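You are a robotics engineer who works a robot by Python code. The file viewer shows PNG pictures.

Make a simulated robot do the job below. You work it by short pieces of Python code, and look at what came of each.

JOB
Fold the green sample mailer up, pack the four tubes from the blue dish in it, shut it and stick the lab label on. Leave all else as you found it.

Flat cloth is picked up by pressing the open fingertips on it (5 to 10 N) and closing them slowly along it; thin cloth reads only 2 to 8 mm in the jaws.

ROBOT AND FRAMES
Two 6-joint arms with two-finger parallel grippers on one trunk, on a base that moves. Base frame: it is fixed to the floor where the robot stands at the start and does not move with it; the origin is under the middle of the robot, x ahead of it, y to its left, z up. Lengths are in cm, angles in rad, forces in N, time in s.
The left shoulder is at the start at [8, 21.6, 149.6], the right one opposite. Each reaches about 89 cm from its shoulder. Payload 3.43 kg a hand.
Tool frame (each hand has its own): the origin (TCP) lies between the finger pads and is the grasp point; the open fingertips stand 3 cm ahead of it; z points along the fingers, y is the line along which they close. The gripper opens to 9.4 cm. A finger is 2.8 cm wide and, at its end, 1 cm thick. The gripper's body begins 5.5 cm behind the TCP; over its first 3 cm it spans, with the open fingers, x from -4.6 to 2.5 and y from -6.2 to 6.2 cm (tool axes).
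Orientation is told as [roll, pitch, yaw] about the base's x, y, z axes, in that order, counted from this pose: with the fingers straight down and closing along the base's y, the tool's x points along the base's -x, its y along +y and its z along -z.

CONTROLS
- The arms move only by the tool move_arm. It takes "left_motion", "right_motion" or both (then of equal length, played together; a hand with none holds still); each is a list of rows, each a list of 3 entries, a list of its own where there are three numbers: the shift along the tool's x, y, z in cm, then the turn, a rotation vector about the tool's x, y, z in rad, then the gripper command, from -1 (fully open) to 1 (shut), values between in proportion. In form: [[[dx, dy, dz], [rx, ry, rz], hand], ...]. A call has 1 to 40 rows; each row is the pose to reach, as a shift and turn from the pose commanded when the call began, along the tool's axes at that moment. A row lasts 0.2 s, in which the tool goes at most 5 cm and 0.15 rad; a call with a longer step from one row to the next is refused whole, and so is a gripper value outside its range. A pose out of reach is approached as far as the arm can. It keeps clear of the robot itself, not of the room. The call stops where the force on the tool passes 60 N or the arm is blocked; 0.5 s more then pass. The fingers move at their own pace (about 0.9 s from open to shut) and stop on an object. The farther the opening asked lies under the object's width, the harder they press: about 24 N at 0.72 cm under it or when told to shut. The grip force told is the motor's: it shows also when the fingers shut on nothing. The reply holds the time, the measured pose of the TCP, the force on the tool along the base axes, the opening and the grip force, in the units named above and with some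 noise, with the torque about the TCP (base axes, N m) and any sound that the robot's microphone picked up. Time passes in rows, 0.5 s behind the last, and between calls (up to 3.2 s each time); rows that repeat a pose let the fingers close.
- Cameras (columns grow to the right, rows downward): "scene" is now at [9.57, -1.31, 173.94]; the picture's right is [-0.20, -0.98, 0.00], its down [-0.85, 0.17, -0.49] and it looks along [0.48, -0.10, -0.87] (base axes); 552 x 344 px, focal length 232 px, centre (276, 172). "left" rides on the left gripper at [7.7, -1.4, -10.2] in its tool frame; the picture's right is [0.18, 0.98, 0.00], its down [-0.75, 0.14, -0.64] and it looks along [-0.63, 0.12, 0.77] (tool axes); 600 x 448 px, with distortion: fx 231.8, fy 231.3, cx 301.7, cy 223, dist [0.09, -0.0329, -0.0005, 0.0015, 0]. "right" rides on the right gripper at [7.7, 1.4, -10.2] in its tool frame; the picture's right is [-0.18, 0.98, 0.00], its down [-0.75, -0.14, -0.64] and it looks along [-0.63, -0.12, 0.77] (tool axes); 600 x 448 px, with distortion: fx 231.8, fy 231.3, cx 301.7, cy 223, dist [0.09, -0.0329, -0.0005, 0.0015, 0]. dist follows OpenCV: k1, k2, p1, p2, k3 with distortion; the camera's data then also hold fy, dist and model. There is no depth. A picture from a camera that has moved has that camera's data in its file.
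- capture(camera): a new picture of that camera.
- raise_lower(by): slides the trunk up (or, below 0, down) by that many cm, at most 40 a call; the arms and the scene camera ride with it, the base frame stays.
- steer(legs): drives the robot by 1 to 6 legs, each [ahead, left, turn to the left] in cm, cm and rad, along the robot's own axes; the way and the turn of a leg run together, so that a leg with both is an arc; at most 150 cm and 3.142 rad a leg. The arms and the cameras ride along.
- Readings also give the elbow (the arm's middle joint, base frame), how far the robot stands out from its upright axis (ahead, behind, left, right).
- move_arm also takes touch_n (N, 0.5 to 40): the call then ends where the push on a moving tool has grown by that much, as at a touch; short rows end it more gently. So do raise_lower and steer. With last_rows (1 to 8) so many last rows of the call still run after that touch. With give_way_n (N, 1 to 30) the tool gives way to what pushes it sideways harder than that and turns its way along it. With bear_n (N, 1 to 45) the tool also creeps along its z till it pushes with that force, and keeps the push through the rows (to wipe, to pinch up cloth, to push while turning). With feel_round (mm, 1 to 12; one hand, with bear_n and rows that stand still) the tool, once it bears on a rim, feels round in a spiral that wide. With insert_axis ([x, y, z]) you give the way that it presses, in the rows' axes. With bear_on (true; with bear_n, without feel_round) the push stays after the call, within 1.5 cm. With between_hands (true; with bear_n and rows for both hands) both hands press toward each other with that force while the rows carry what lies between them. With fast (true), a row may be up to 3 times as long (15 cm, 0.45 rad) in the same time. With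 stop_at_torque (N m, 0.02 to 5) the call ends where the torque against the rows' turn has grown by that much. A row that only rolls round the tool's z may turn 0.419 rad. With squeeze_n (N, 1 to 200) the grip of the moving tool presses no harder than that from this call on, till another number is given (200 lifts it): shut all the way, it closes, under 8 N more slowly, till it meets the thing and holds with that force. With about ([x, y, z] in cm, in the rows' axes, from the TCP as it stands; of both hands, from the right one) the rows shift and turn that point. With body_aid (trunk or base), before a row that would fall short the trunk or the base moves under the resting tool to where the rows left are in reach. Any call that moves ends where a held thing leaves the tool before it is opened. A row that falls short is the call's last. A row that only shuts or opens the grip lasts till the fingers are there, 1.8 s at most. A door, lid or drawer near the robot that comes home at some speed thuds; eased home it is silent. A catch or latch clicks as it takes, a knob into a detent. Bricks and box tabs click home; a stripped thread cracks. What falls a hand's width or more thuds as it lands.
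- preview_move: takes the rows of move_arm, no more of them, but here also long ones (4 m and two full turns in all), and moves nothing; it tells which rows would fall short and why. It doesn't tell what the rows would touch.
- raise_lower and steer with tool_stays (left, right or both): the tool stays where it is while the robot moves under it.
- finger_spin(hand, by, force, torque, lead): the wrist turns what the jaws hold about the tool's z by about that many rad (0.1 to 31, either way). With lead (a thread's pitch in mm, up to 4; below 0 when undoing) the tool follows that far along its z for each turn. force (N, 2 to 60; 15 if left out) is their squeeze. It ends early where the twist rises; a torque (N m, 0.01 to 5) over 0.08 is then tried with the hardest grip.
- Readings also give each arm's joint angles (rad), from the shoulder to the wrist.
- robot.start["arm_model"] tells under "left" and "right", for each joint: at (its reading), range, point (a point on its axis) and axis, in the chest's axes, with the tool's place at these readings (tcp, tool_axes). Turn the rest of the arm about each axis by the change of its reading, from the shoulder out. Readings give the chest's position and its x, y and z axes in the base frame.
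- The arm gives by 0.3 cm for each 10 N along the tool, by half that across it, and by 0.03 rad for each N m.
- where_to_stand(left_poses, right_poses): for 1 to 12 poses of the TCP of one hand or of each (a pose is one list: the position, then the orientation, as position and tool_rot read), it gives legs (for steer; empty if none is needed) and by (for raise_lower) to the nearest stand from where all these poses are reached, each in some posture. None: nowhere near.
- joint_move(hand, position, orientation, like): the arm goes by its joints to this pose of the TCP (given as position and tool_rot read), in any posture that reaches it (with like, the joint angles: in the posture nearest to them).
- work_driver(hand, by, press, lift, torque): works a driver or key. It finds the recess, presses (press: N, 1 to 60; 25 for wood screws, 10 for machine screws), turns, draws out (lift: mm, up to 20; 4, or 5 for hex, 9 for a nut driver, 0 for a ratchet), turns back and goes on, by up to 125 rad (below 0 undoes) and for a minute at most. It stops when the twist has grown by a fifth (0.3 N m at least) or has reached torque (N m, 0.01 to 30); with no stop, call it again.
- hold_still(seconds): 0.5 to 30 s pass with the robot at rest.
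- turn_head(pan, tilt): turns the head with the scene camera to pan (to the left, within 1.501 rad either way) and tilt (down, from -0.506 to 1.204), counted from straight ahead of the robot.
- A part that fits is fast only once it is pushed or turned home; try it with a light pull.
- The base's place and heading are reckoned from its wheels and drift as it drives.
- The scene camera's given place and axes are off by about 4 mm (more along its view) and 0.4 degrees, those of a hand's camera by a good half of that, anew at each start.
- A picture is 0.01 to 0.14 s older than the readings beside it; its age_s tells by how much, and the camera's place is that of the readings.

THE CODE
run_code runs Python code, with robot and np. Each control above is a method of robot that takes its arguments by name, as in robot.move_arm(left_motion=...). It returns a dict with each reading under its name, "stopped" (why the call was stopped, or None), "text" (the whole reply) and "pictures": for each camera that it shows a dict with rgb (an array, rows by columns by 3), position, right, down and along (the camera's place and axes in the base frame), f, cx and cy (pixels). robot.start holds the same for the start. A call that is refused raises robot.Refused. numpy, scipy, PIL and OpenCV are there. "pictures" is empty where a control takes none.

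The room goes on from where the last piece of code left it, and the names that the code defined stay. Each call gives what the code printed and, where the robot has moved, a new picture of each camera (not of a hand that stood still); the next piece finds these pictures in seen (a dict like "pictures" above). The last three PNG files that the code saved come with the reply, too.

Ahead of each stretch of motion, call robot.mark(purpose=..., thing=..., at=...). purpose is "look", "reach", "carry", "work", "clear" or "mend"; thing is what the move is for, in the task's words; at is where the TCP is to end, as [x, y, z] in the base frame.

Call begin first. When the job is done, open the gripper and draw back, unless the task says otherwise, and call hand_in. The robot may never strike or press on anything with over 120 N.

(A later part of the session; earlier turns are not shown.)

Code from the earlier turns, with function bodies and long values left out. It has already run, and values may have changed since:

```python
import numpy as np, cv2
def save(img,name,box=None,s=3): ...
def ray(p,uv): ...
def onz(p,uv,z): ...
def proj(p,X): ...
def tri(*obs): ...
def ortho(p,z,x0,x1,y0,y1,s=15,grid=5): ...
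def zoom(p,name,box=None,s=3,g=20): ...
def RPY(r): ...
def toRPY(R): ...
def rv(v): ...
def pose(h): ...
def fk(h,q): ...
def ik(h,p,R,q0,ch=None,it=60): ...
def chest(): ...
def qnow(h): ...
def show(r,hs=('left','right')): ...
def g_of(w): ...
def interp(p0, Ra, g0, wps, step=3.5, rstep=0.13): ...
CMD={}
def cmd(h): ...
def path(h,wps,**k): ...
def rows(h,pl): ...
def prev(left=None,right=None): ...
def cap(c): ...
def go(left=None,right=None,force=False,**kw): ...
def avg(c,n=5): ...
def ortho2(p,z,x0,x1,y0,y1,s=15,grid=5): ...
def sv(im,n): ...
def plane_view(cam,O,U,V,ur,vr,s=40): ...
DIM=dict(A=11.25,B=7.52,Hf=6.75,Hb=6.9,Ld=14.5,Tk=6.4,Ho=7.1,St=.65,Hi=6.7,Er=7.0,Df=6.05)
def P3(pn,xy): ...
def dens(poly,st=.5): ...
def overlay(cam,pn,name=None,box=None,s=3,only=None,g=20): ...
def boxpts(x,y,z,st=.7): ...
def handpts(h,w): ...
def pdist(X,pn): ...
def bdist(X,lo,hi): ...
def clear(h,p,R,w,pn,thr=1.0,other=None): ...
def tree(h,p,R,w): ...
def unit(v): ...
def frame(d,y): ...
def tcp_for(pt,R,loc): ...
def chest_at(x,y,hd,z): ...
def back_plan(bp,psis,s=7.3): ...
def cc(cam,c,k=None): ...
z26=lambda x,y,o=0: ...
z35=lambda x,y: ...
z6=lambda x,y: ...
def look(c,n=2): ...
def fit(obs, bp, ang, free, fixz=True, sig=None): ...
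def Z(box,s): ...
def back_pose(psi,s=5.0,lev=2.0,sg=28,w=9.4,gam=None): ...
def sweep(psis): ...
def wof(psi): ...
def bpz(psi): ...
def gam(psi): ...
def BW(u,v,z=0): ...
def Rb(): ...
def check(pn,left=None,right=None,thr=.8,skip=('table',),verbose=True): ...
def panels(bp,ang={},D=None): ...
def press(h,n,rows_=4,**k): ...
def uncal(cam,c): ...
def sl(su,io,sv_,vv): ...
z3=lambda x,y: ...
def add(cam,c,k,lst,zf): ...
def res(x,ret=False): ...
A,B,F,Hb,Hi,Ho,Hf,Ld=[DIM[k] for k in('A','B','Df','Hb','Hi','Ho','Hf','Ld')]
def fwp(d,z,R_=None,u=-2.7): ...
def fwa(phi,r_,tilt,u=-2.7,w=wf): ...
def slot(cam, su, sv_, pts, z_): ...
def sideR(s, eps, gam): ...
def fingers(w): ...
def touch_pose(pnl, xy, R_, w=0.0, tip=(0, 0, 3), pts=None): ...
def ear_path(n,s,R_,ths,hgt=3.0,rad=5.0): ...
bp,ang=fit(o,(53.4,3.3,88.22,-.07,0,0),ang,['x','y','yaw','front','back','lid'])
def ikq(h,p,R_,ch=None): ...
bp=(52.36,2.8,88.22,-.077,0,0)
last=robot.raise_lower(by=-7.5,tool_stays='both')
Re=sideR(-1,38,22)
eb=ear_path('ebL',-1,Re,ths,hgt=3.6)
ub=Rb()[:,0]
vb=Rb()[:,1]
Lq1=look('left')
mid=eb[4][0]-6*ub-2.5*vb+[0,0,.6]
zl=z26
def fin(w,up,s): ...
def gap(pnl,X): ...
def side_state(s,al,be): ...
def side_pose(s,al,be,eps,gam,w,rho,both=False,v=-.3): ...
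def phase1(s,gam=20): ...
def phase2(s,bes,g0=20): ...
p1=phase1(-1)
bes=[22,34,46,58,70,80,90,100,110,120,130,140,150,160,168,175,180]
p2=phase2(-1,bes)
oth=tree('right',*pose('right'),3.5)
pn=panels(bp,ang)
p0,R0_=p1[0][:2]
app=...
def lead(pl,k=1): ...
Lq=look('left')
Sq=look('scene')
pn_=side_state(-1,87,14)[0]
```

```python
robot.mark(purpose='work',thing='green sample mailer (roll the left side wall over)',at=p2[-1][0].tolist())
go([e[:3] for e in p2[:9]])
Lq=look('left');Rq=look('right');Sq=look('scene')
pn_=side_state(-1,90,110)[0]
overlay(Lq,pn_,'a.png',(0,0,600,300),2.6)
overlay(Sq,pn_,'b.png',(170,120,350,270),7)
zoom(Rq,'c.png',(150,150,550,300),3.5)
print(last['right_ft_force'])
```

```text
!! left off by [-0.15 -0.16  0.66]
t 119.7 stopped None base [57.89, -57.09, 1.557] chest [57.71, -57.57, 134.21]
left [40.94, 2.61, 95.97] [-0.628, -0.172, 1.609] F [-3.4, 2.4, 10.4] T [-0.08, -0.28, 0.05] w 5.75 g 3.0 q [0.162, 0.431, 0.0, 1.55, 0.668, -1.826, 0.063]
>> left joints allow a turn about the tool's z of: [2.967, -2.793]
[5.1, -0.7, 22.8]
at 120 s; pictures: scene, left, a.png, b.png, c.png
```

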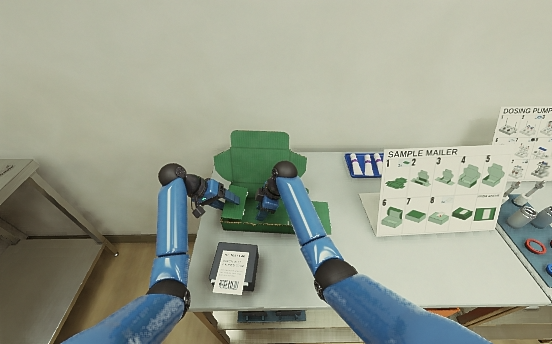

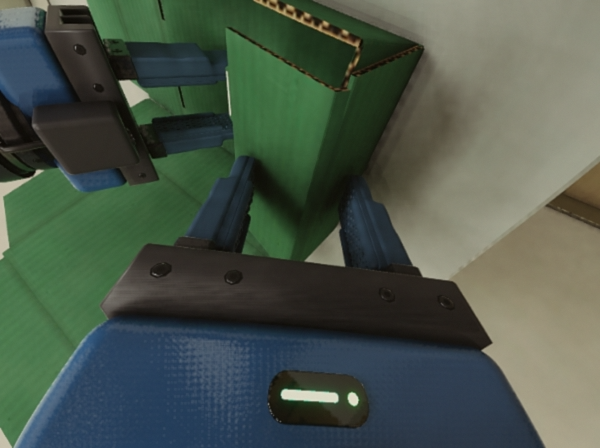

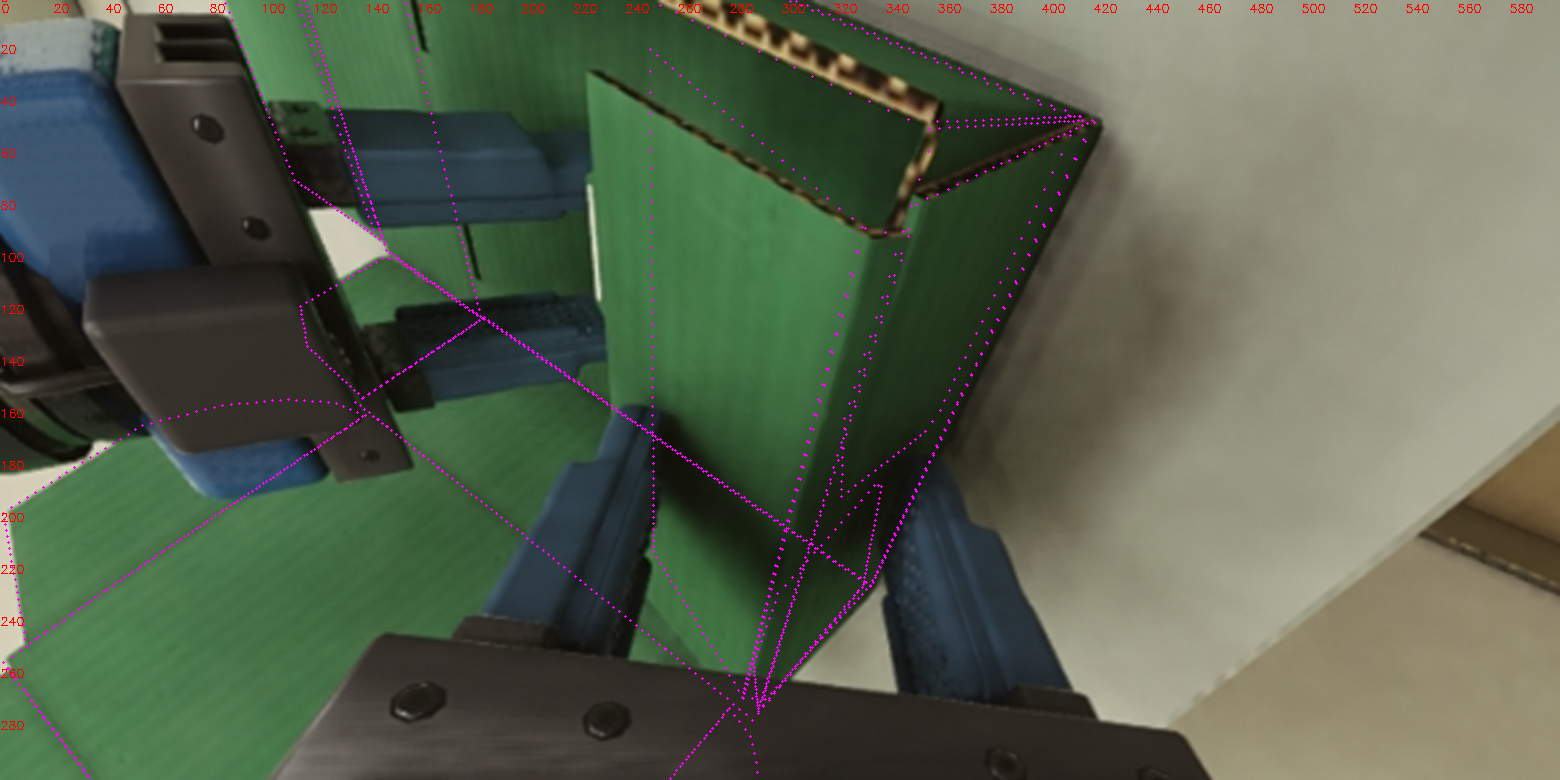

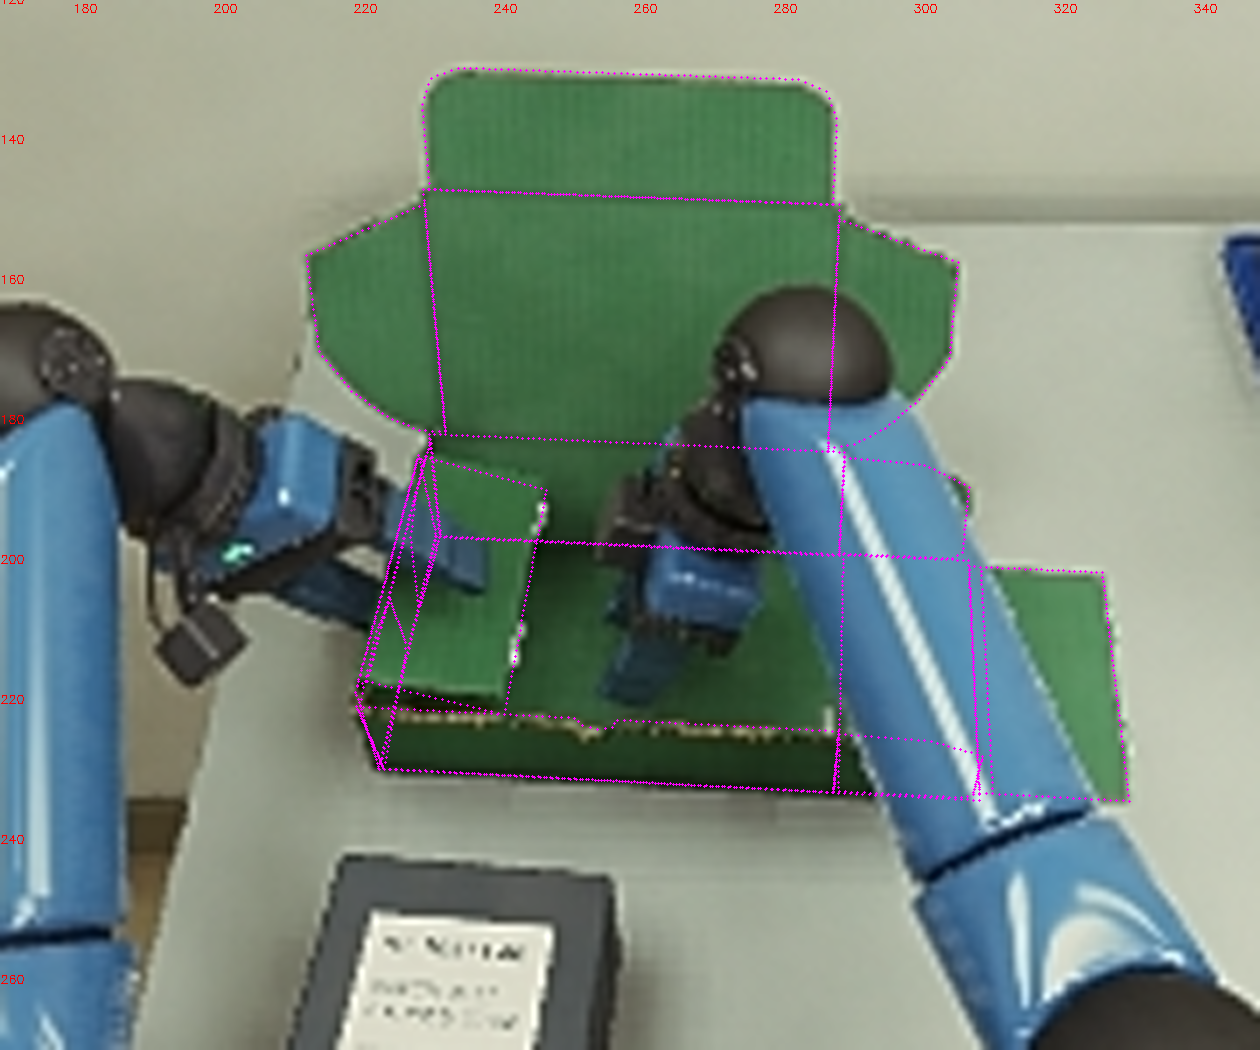

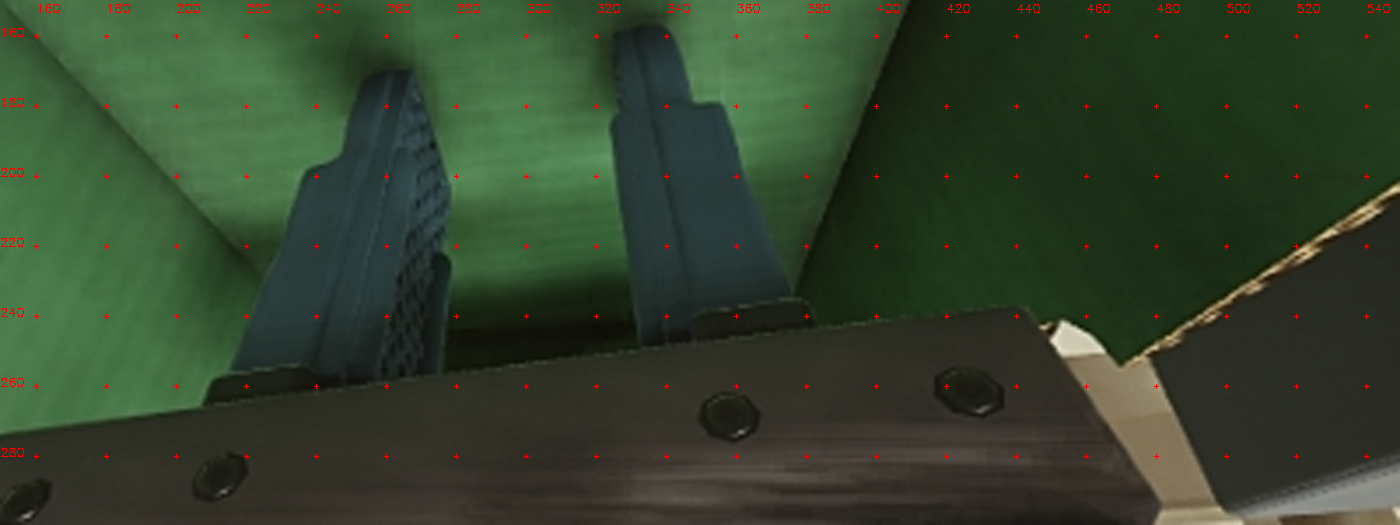

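```python
Lq=look('left',5);Sq=look('scene',6)
def bright(im,g=.6): return (np.clip((im/255.)**g,0,1)*255).astype(np.uint8)
def zb(cam,name,box,s,g=.6,grid=10):
    c=dict(cam);c['rgb']=bright(cam['rgb'],g);zoom(c,name,box,s,grid)
zb(Lq,'a.png',(300,20,430,120),10)
zb(Lq,'b.png',(230,170,370,270),9)
zb(Sq,'c.png',(205,165,260,235),16,grid=5)
```

```text
at 120 s; pictures: a.png, b.png, c.png
```

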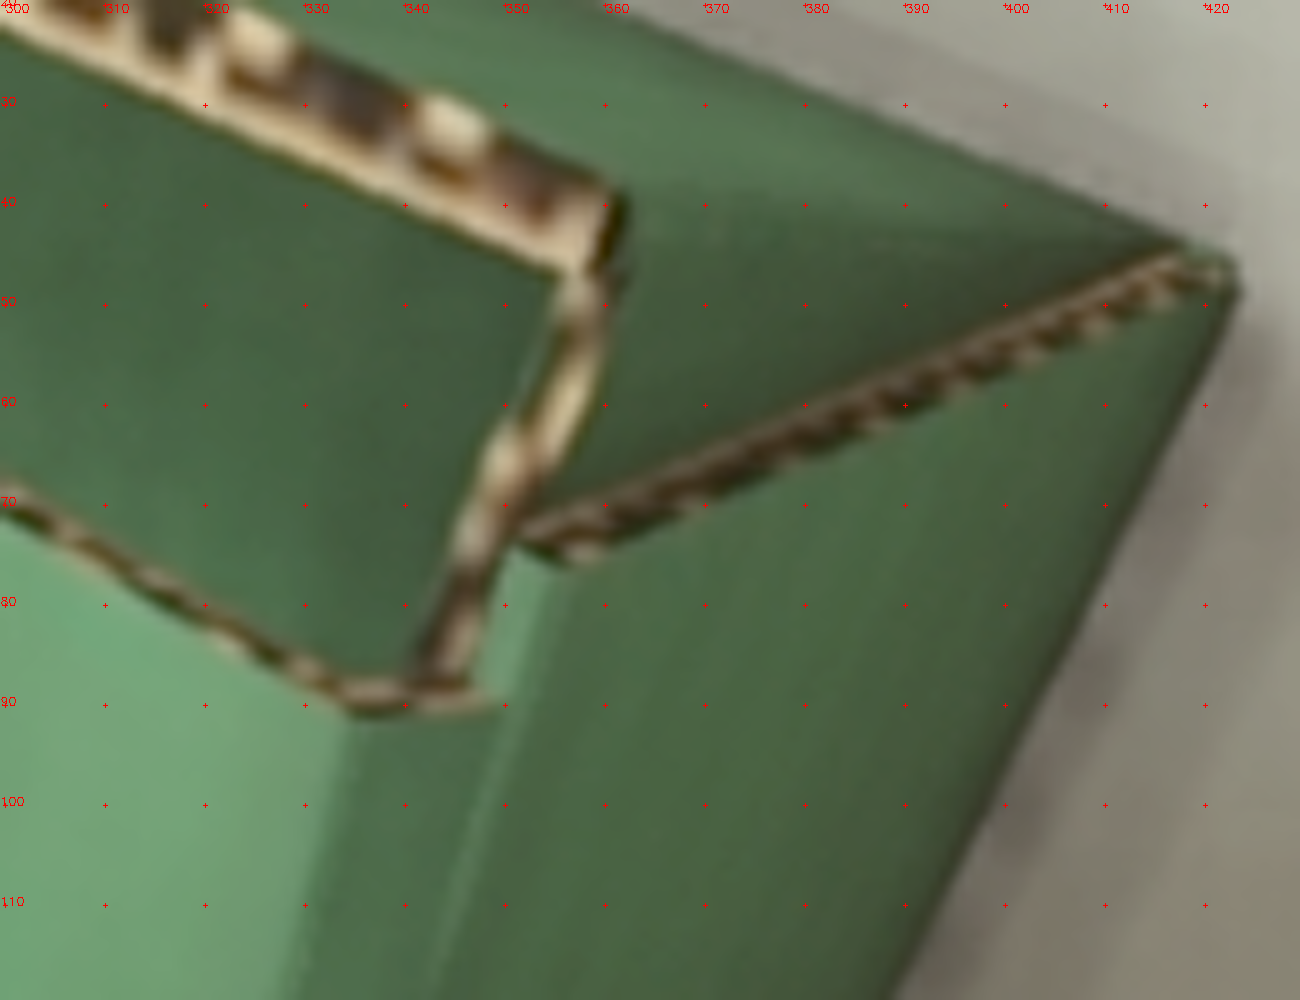

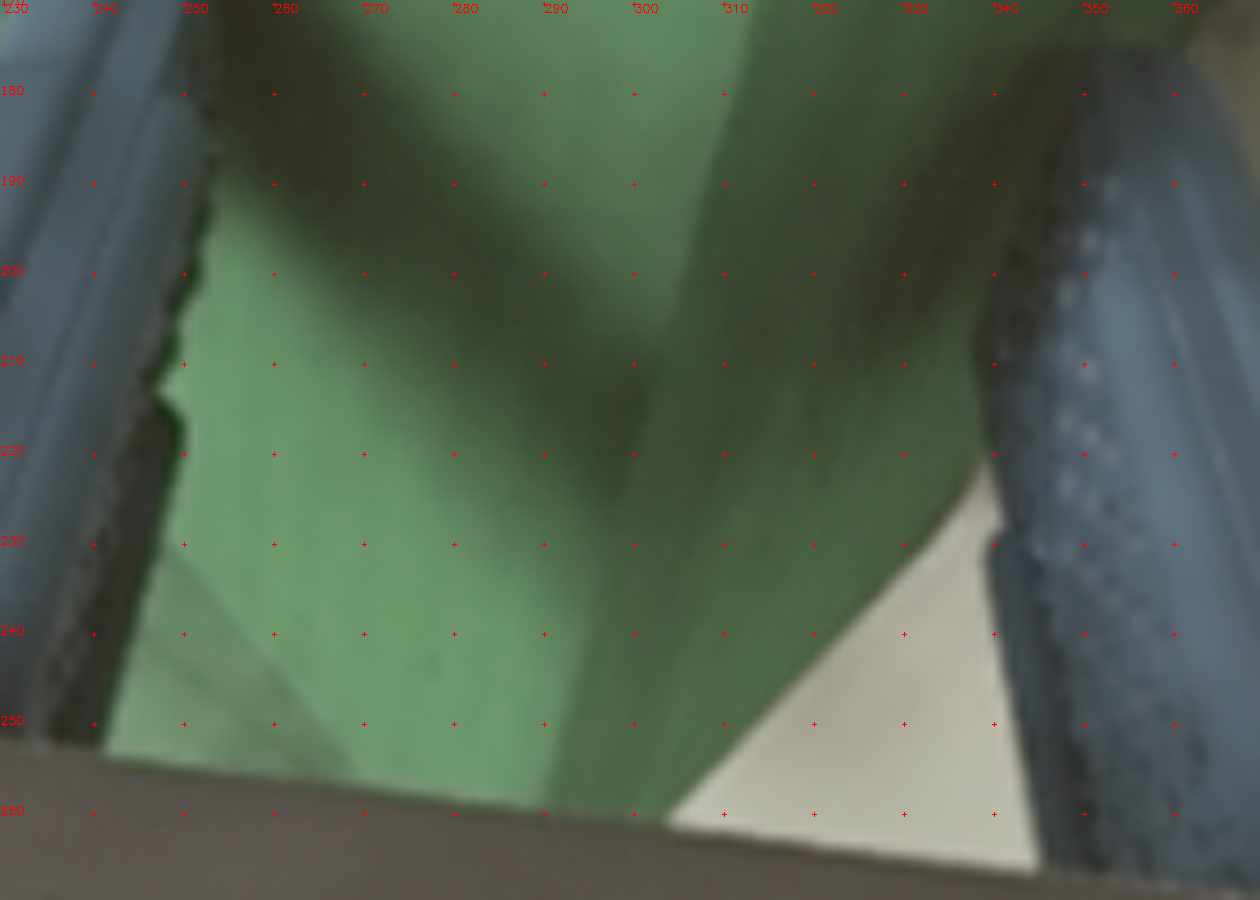

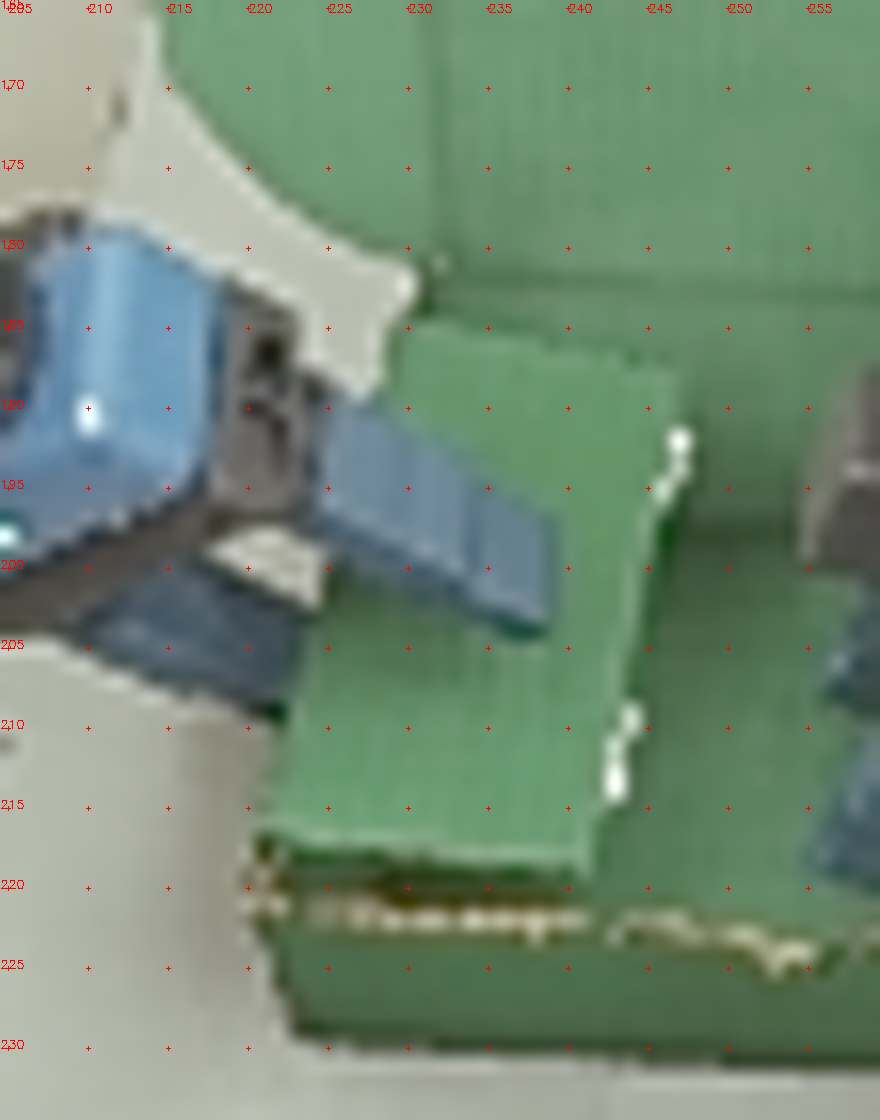

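```python
za=Z((300,20),10);zc=Z((205,165),16);b_=B-.4
o=[(Lq,'oL',(-B,Ho,-.24),za(575,570)),(Lq,'oL',(-B,Ho,0),za(515,535)),(Lq,'sL',(-b_,0,-.24),za(497,705)),(Lq,'iL',(-b_,0,-.24),za(350,715)),(Lq,'iL',(-b_,Hi,-.24),z26(589,73)),(Lq,'front',(A-.24,Hf,0),za(555,272)),(Lq,'front',(A-.24,Hf,-.24),za(612,185)),(Lq,'base',(-A,-B,-.1),za(1215,265)),
(Sq,'iL',(b_,Hi,-.24),zc(680,370)),(Sq,'iL',(-b_,Hi,-.24),zc(592,858)),(Sq,'dL',(11.7,F),Z((170,120),7)(305,255)),(Lq,'lid',(DIM['l'],0),z26(385,258))]
DIM['h']=-.12
b2,a2=fit(o,bp,dict(ang,oL=90,sL=35,iL=62),['x','y','oL','sL','iL','front','back'])
pn_=panels(b2,a2)
for n in('ebL','efL'):
    for k in pn_[n][2][1:4]:
        X=P3(pn_[n],k);print(n,k,(Rb().T@(X-BW(0,0))).round(2),'below inner',(pn_['iL'][0].T@(X-pn_['iL'][1])).round(2))
overlay(Lq,pn_,'a.png',(200,0,440,280),5,only=['oL','sL','iL','front','efL','ebL'])
```

```text
fit [52.406  2.734 88.22  -0.077  0.     0.   ] {'back': 75.0, 'lid': -0.5, 'dR': 2.0, 'dL': 22.0, 'front': 83.2, 'efL': 89.0, 'ebL': 93.0, 'oL': 90.1, 'sL': 12.4, 'iL': 88.1} res [ 0.7  1.   2.5  0.8  8.6  1.8  0.6  1.7  0.4  1.3  0.4 58.1]
ebL [6.6 0. ] [-11.11   9.08   6.25] below inner [9.15 0.44 1.07]
ebL [6.35 4.33] [-10.88   4.84   7.13] below inner [4.9  0.5  0.17]
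ebL [5.05 6.83] [-10.75   2.09   6.52] below inner [2.16 0.74 0.74]
efL [-6.6  0. ] [-11.11  -8.27   6.43] below inner [-8.2   0.4   0.89]
efL [-6.35  4.33] [-11.18  -3.94   6.7 ] below inner [-3.88  0.28  0.65]
efL [-5.05  6.83] [-11.23  -1.3    5.7 ] below inner [-1.24  0.42  1.64]
at 120 s; pictures: a.png
```

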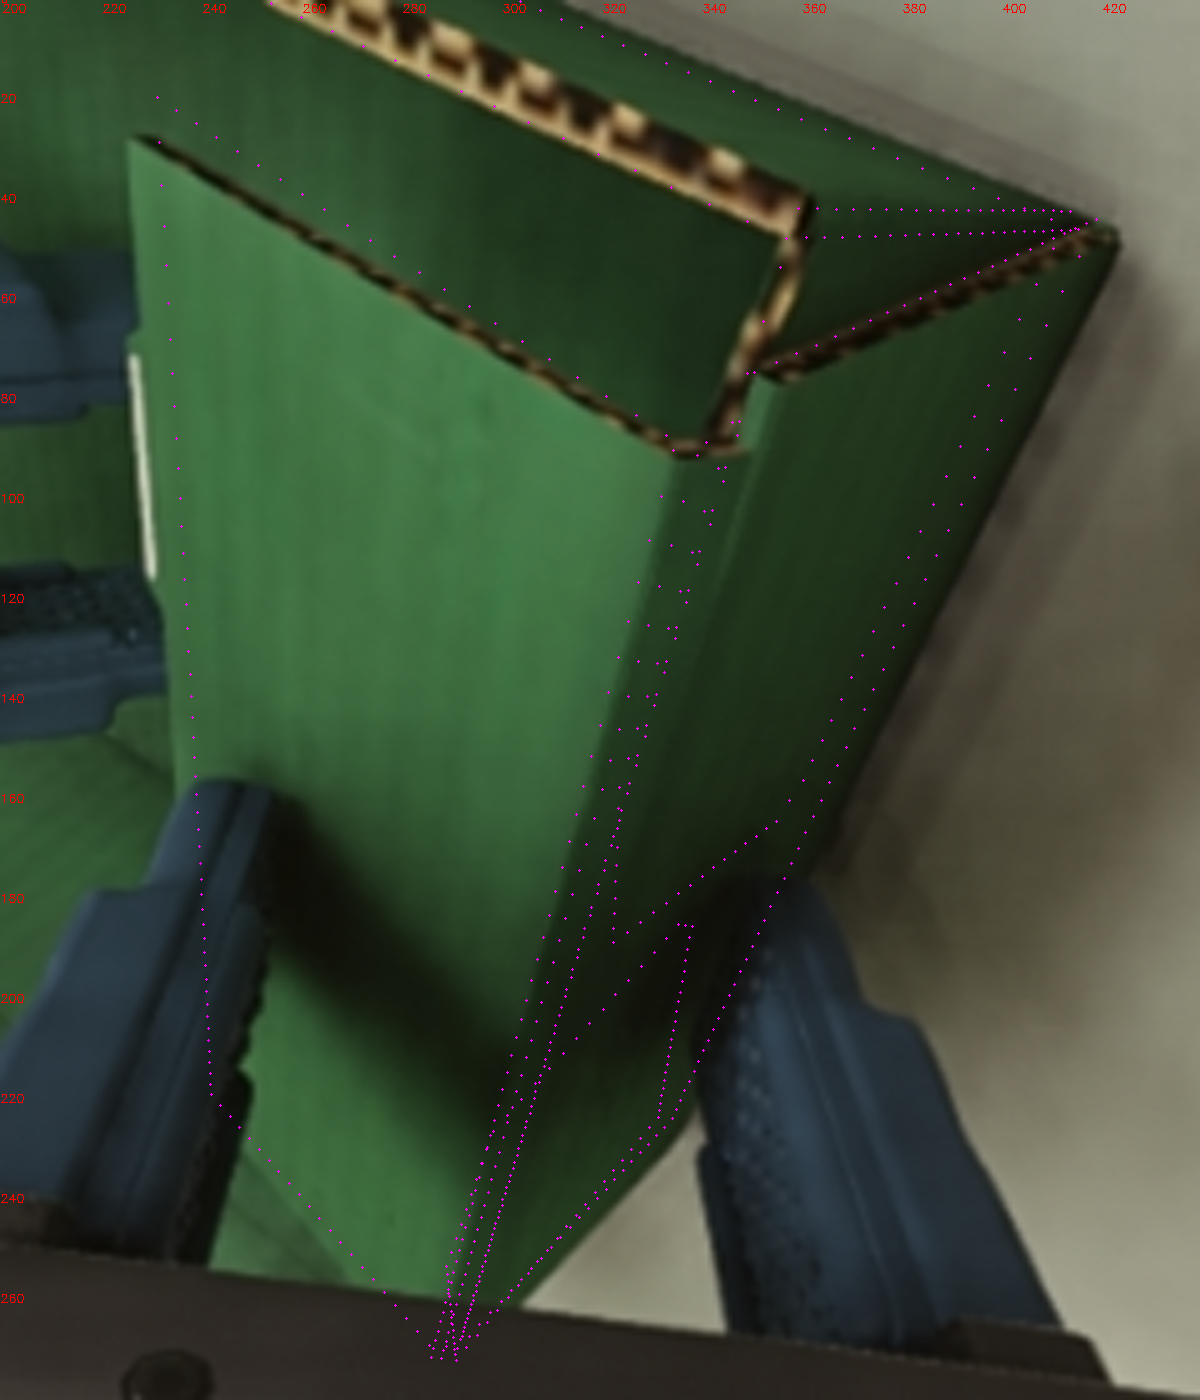

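```python
bp=b2;ang.update(front=83.2)
def earR(back):
    pn_=panels(bp,dict(ang,back=back));Re_=pn_['ebR'][0];up=-Re_[:,0];t=np.radians(40)
    R_=frame(-np.cos(t)*Re_[:,1]-np.sin(t)*up,Re_[:,2]);return P3(pn_['ebR'],(-4.6,4.7,-.12)),R_,pn_
pe,Rer,pn_=earR(75);print(pe,Rer.round(2),pose('right')[1].round(2))
pr,Rq_=pose('right');CMD.pop('right',None)
pre=pe-5.5*Rer[:,2]
rp=path('right',[(pr+[.6,0,4.2],Rq_,g_of(3.5),2),(np.array([63,3,98.]),rv([0,.2,0])@Rq_,g_of(3.5),4),(pre+[0,-3,1.5],rv([.12,0,0])@Rer,g_of(4),4),(pre,Rer,g_of(4),2),(pe,Rer,g_of(4),3)])
pnw=panels(bp,dict(ang,oL=90,sL=12,iL=78))
check(pnw,None,rp);prev(None,rp)
for b_ in (82,90):
    p_,R_,pn_=earR(b_);print(b_,clear('right',p_,R_,.3,pn_,1.5),ikq('right',p_,R_)[2][[2,4]])
```

```text
[69.002 10.1   92.543] [[ 0.63 -0.07 -0.78]
 [-0.25 -0.96 -0.11]
 [-0.74  0.26 -0.62]] [[ 0.93 -0.02 -0.37]
 [-0.02 -1.    0.01]
 [-0.37 -0.01 -0.93]]
8 right [70.7  6.5 97.6] ['body/card 1.5', 'arm/card 6.7']
9 right [73.3  7.7 97.5] ['body/card 0.1', 'arm/card 4.0']
10 right [73.3  9.2 96.7] ['body/card 0.7', 'arm/card 3.9']
11 right [73.3 10.7 96. ] ['arm/card 4.6']
12 right [71.8 10.5 94.8] ['arm/card 5.7', 'IK 0.1']
13 right [70.4 10.3 93.7] ['arm/card 6.9', 'IK 0.2']
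14 right [69.  10.1 92.5] ['IK 0.4']
n 15 {'right': array([ 0.07,  1.03,  0.22,  0.87, -1.53, -1.62])}
15 rows: right hand would fall short: row 12, 13, 14, 15 (row 12: the arm is stretched; short by 0.4 cm and 0.017 rad; the last pose is in reach with the trunk moved by -5.0 cm; with body_aid the robot looks for a place from which the rows are in reach)
82 ['f+/ebR 0.0', 'f+/oR 1.5', 'f-/ebR 0.3', 'f-/oR 1.5', 'body/dR 1.4'] [[ 81.973 -20.987 112.268]
 [ 84.763  10.172 105.701]]
90 ['f+/ebR 0.0', 'f+/oR 1.5', 'f-/ebR 0.3', 'f-/oR 1.5', 'body/dR 1.4', 'body/card 2.9'] [[ 81.714 -24.003 108.756]
 [ 84.572   7.704 105.875]]
at 120 s; pictures: scene
```

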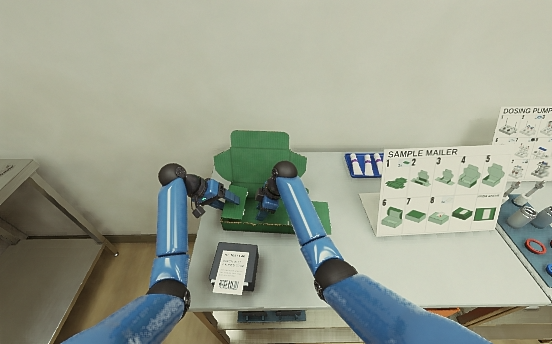

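```python
wk=7.0;Rk=Rb()@rv([.55,0,0])@rv([0,.2,0])@RPY([0,0,np.pi])
def hook(back,lid,tk,off=0):
    pn_=panels(bp,dict(ang,back=back,lid=lid,tuck=tk,oL=90,sL=12,iL=78));T=P3(pn_['tuck'],(3,DIM['Tk'],-.24))
    return tcp_for(T,Rk,(0,-wk/2+off,.6)),Rk,g_of(wk),pn_
h0=hook(75,-.5,0,1.5)
rp=path('right',[(pr+[.8,-.3,5],Rq_,g_of(4.5),2),(np.array([57,6,113.]),Rk,g_of(wk),6),(h0[0]+[0,-1.5,4.5],Rk,g_of(wk),3),(h0[0],Rk,g_of(wk),2)])
pull=[hook(*k) for k in ((75,-.5,0),(79,2,1),(83,4,1),(87,6,2),(89,7,2))]
e88=side_pose(-1,90,88,44,15,6.4,3.9,True)
check(pnw,None,rp);prev(None,rp+[e[:3] for e in pull])
pn_=pull[-1][3];print(clear('right',*pull[-1][:2],wk,pn_,1.5))
oth=tree('right',*pull[-1][:2],wk)
ang_keep=dict(ang);ang.update(back=89,lid=7,tuck=2)
for be,e in zip([88,120,150,180],phase2(-1,[88,120,150,180])): print(be,[c for c in clear('left',e[0],e[1],(1-e[2])*4.7,e[3],1.5,other=oth) if not c.startswith('f')])
ang=ang_keep
```

```text
n 13 {'right': array([-0.36,  0.9 ,  1.34, -0.03, -1.66, -1.22])}
18 rows: every row is in reach
['f-/tuck 0.2']
88 []
120 []
150 ['body/dL 1.5']
180 ['body/dL 0.9']
at 120 s; pictures: scene
```

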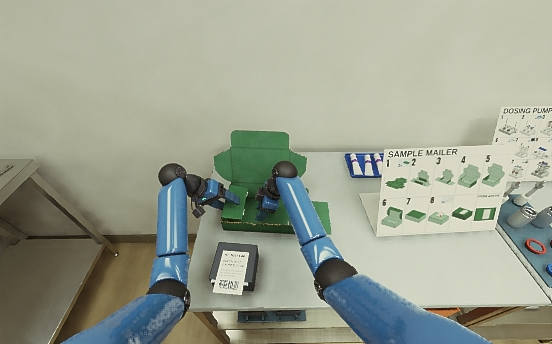

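```python
robot.mark(purpose='mend',thing='green sample mailer (ease the fold off the ear)',at=e88[0].tolist())
go(path('left',[(e88[0]+[0,0,.1],e88[1],e88[2],3)]))
robot.mark(purpose='reach',thing='green sample mailer (top edge of the lid)',at=h0[0].tolist())
CMD['right']=(pr+[0,0,-1.35],Rq_)
rp=path('right',[(pr+[.8,-.3,5],Rq_,g_of(4.5),2),(np.array([57,6,113.]),Rk,g_of(wk),6),(h0[0]+[0,-1.5,4.5],Rk,g_of(wk),3),(h0[0],Rk,g_of(wk),2)])
go(None,rp);print(last['left_ft_force'],last['left_position'])
Lq=look('left');Rq=look('right');Sq=look('scene')
pn_=panels(bp,dict(ang,oL=90,sL=12,iL=78))
overlay(Lq,pn_,'a.png',(0,0,600,300),2.6)
overlay(Rq,pn_,'b.png',(0,0,600,300),2.6)
overlay(Sq,pn_,'c.png',(170,100,350,250),7)
```

```text
t 121.0 stopped None base [57.88, -57.09, 1.559] chest [57.74, -57.37, 134.16]
left [40.39, 2.4, 95.92] [-0.813, -0.184, 1.684] F [-4.7, -0.7, -0.7] T [-0.05, 0.16, 0.03] w 6.44 g 2.3 q [0.229, 0.396, 0.0, 1.527, 0.846, -1.759, 0.059]
>> left joints allow a turn about the tool's z of: [2.967, -2.793]
t 124.2 stopped None base [57.89, -57.09, 1.557] chest [57.67, -57.22, 134.3]
right [56.44, 15.37, 114.57] [-0.555, -0.172, -3.105] F [-0.1, -0.4, 1.1] T [0.01, -0.05, 0.0] w 7.02 g 0.1 q [-0.361, 0.899, 0.0, 1.354, -0.023, -1.672, -1.222]
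>> right joints allow a turn about the tool's z of: [4.189, -1.745]
[0.1, 0.5, 0.2] [40.58, 2.62, 95.84]
at 124 s; pictures: scene, right, left, a.png, b.png, c.png
```

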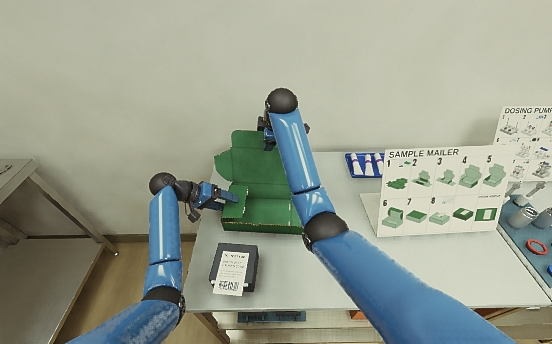

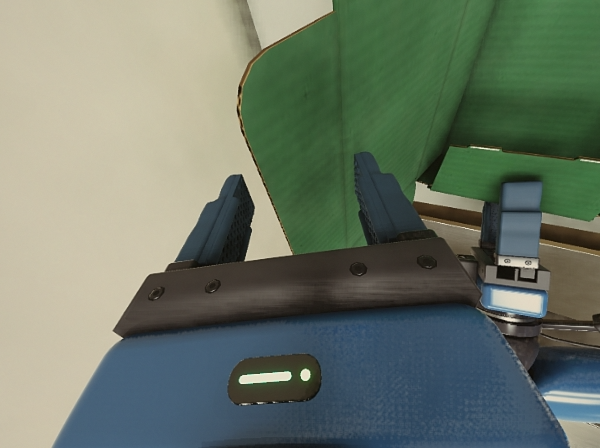

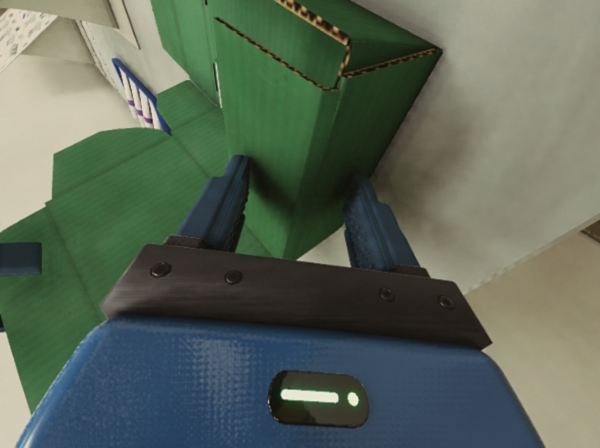

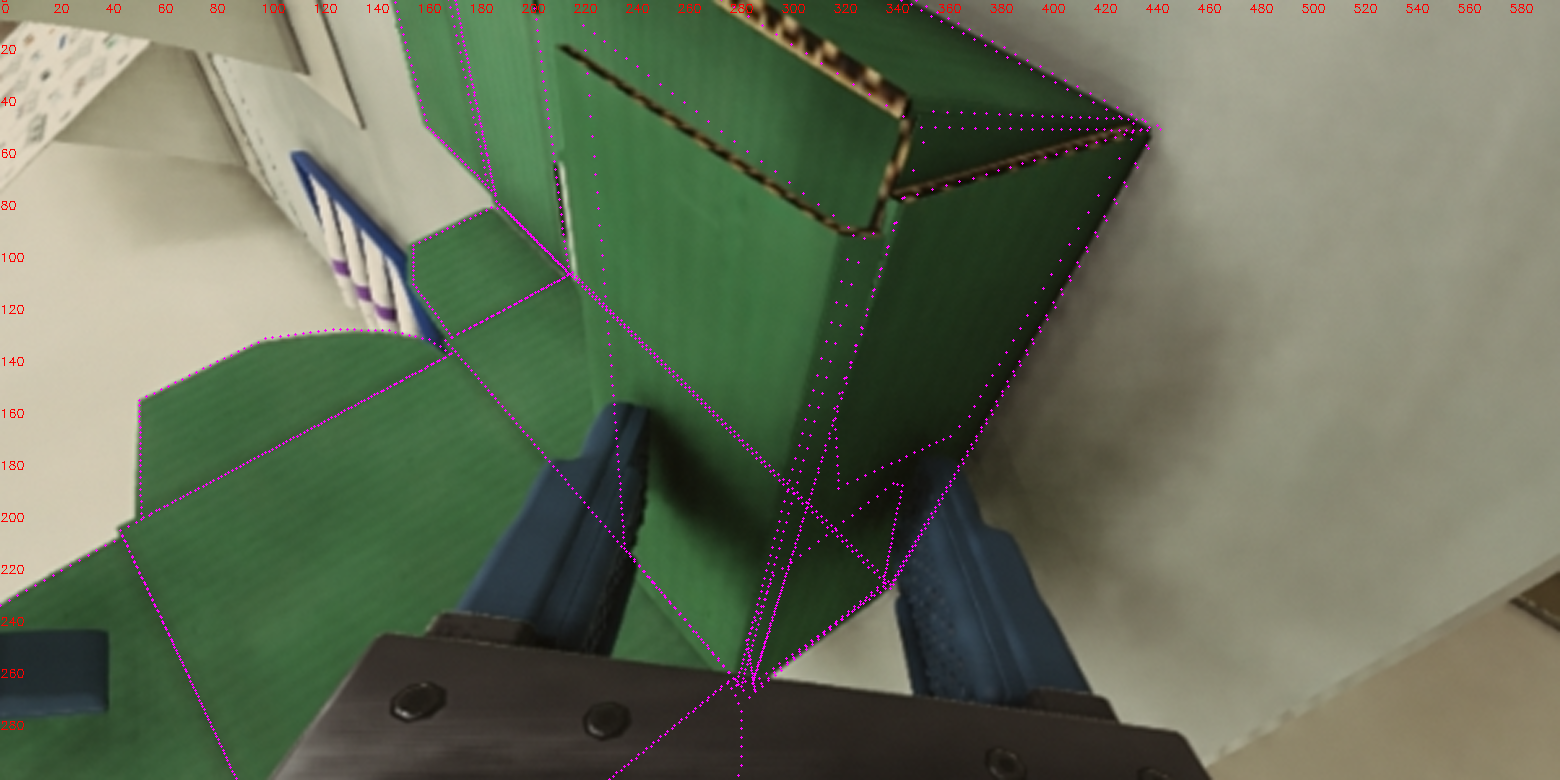

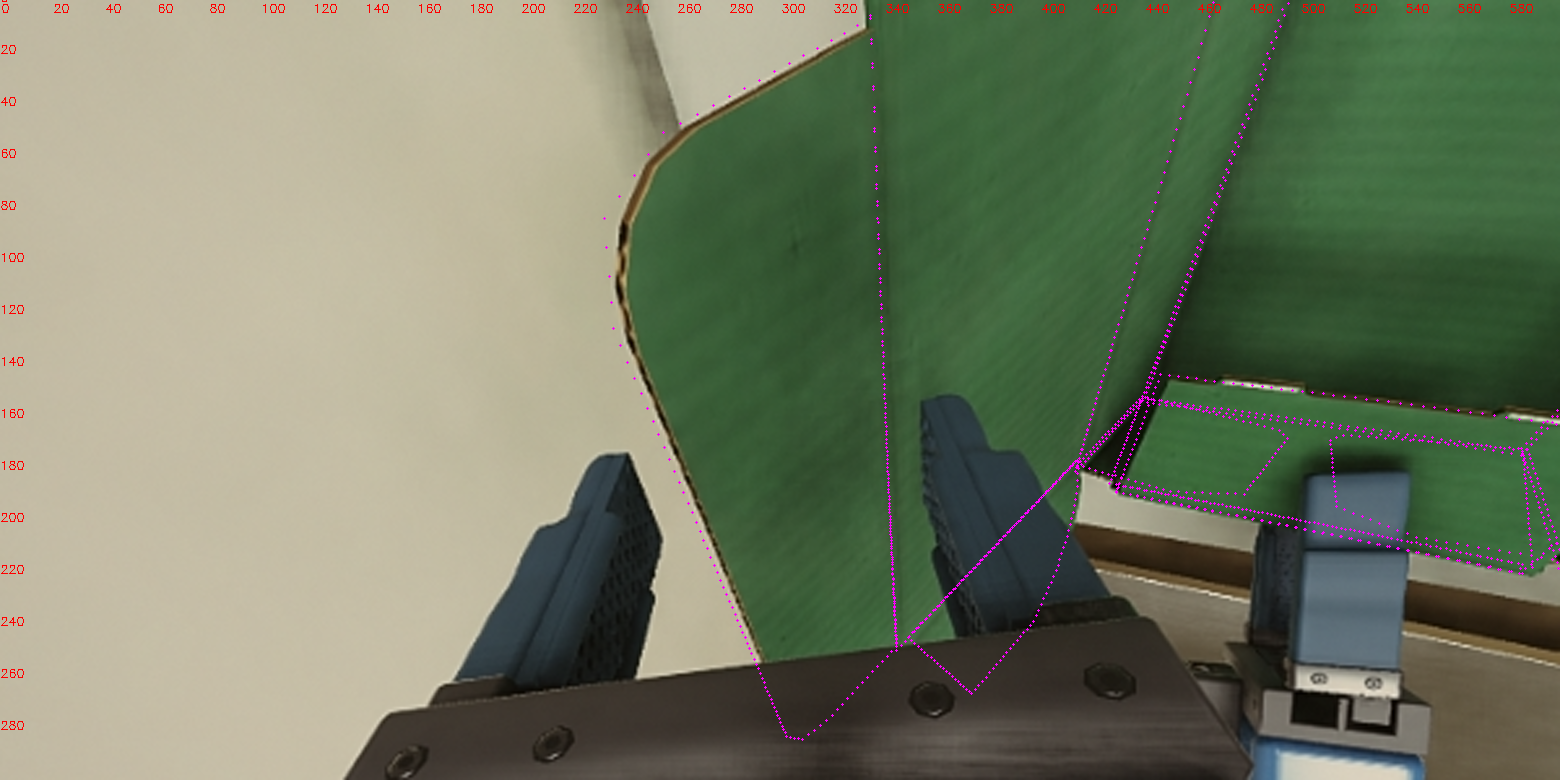

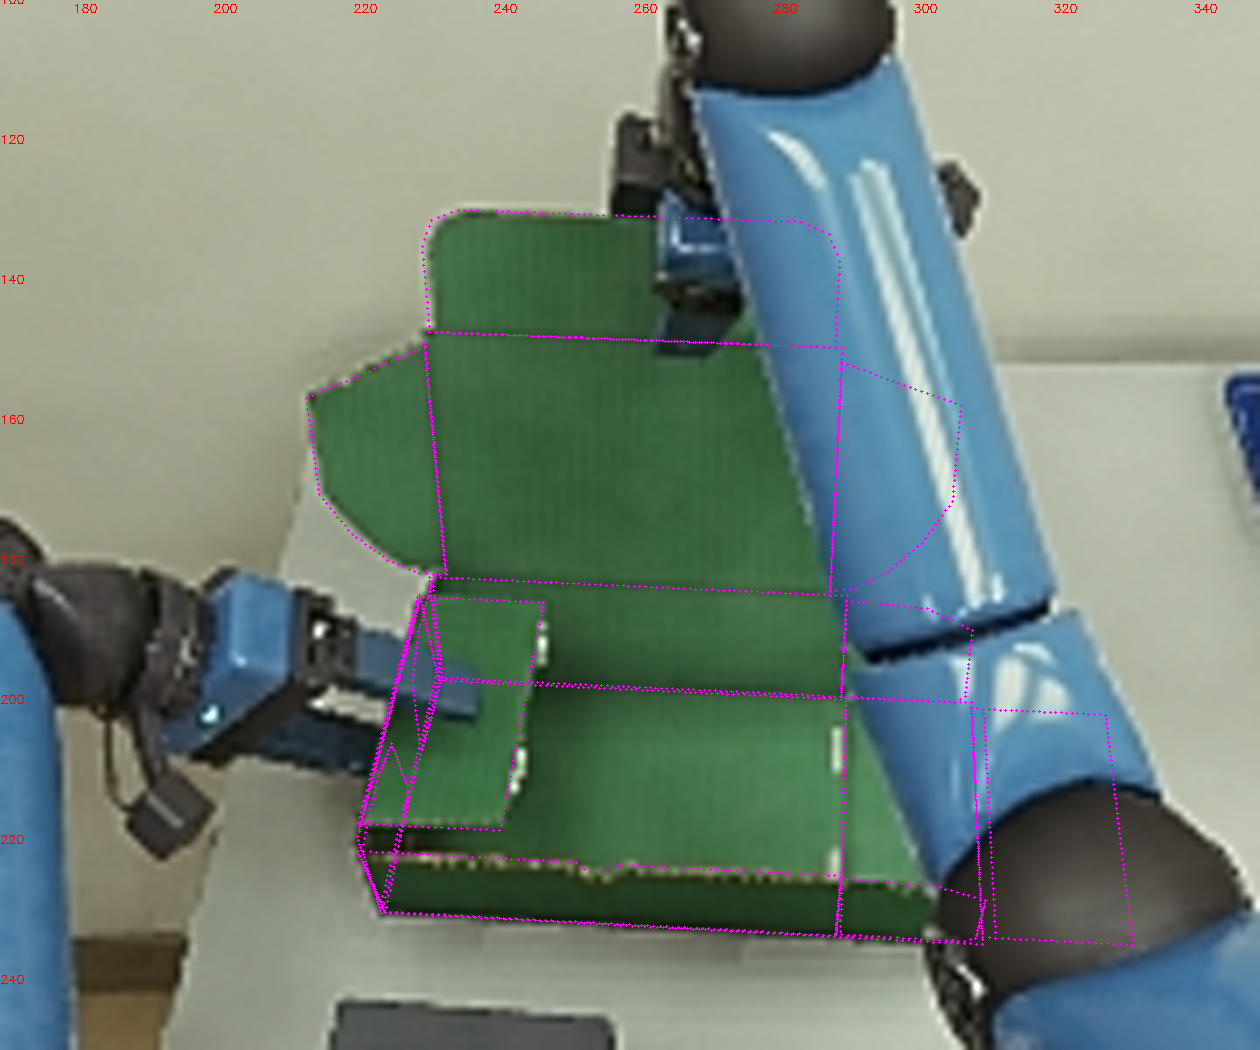

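```python
print(bp,ang)
print([ (np.round(e[0],2), e[2]) for e in pull])
print(pose('left'),pose('right'))
```

```text
(np.float64(52.406390726865894), np.float64(2.7342868471459814), 88.22, -0.077, 0, 0) {'back': 75, 'lid': -0.5, 'dR': 2, 'dL': 22, 'front': 83.2, 'efL': 89, 'ebL': 93}
[(array([ 56.41,  14.1 , 113.59]), -0.4893617021276595), (array([ 56.19,  11.21, 114.23]), -0.4893617021276595), (array([ 55.98,   8.56, 114.54]), -0.4893617021276595), (array([ 55.77,   5.79, 114.57]), -0.4893617021276595), (array([ 55.67,   4.46, 114.49]), -0.4893617021276595)]
(array([40.58,  2.62, 95.84]), array([[ 0.111, -0.691,  0.714],
       [-0.977,  0.055,  0.205],
       [-0.181, -0.72 , -0.67 ]])) (array([ 56.44,  15.37, 114.57]), array([[ 0.985, -0.059, -0.165],
       [ 0.036, -0.853,  0.521],
       [-0.171, -0.519, -0.837]]))
at 124 s; pictures: none, as the robot has not moved
```

```python
robot.mark(purpose="work",thing="green sample mailer (back wall held upright)",at=np.round(pull[-1][0],1).tolist())
r=go(None,path('right',[e[:3] for e in pull]))
show(r)
a2=dict(ang,back=89,oL=90,sL=12,iL=78)
cs=look('scene');cl=look('left');cr=look('right')
overlay(cs,panels(bp,a2),'a.png',s=2.5);overlay(cl,panels(bp,a2),'b.png',s=2)
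```

```text
t 125.5 stopped None base [57.89, -57.09, 1.557] chest [57.69, -57.24, 134.3]
right [55.56, 4.5, 114.64] [-0.56, -0.169, -3.113] F [0.9, 0.0, 1.9] T [0.03, 0.0, -0.07] w 7.05 g 0.9 q [-0.457, 0.684, 0.0, 1.812, -0.086, -1.916, -1.159]
>> right joints allow a turn about the tool's z of: [4.014, -1.745]
t 125.5 stopped None base [57.89, -57.09, 1.557] chest [57.69, -57.24, 134.3]
left [40.6, 2.6, 95.86] [-0.82, -0.182, 1.684] F [-0.2, -0.1, 1.5] T [-0.02, -0.07, -0.04] w 6.4 g 0.4 q [0.229, 0.396, 0.0, 1.525, 0.853, -1.756, 0.059]
right [55.56, 4.5, 114.64] [-0.56, -0.169, -3.113] F [0.9, 0.0, 1.9] T [0.03, 0.0, -0.07] w 7.05 g 0.9 q [-0.457, 0.684, 0.0, 1.812, -0.086, -1.916, -1.159]
>> right joints allow a turn about the tool's z of: [4.014, -1.745]
at 125 s; pictures: scene, right, a.png, b.png
```

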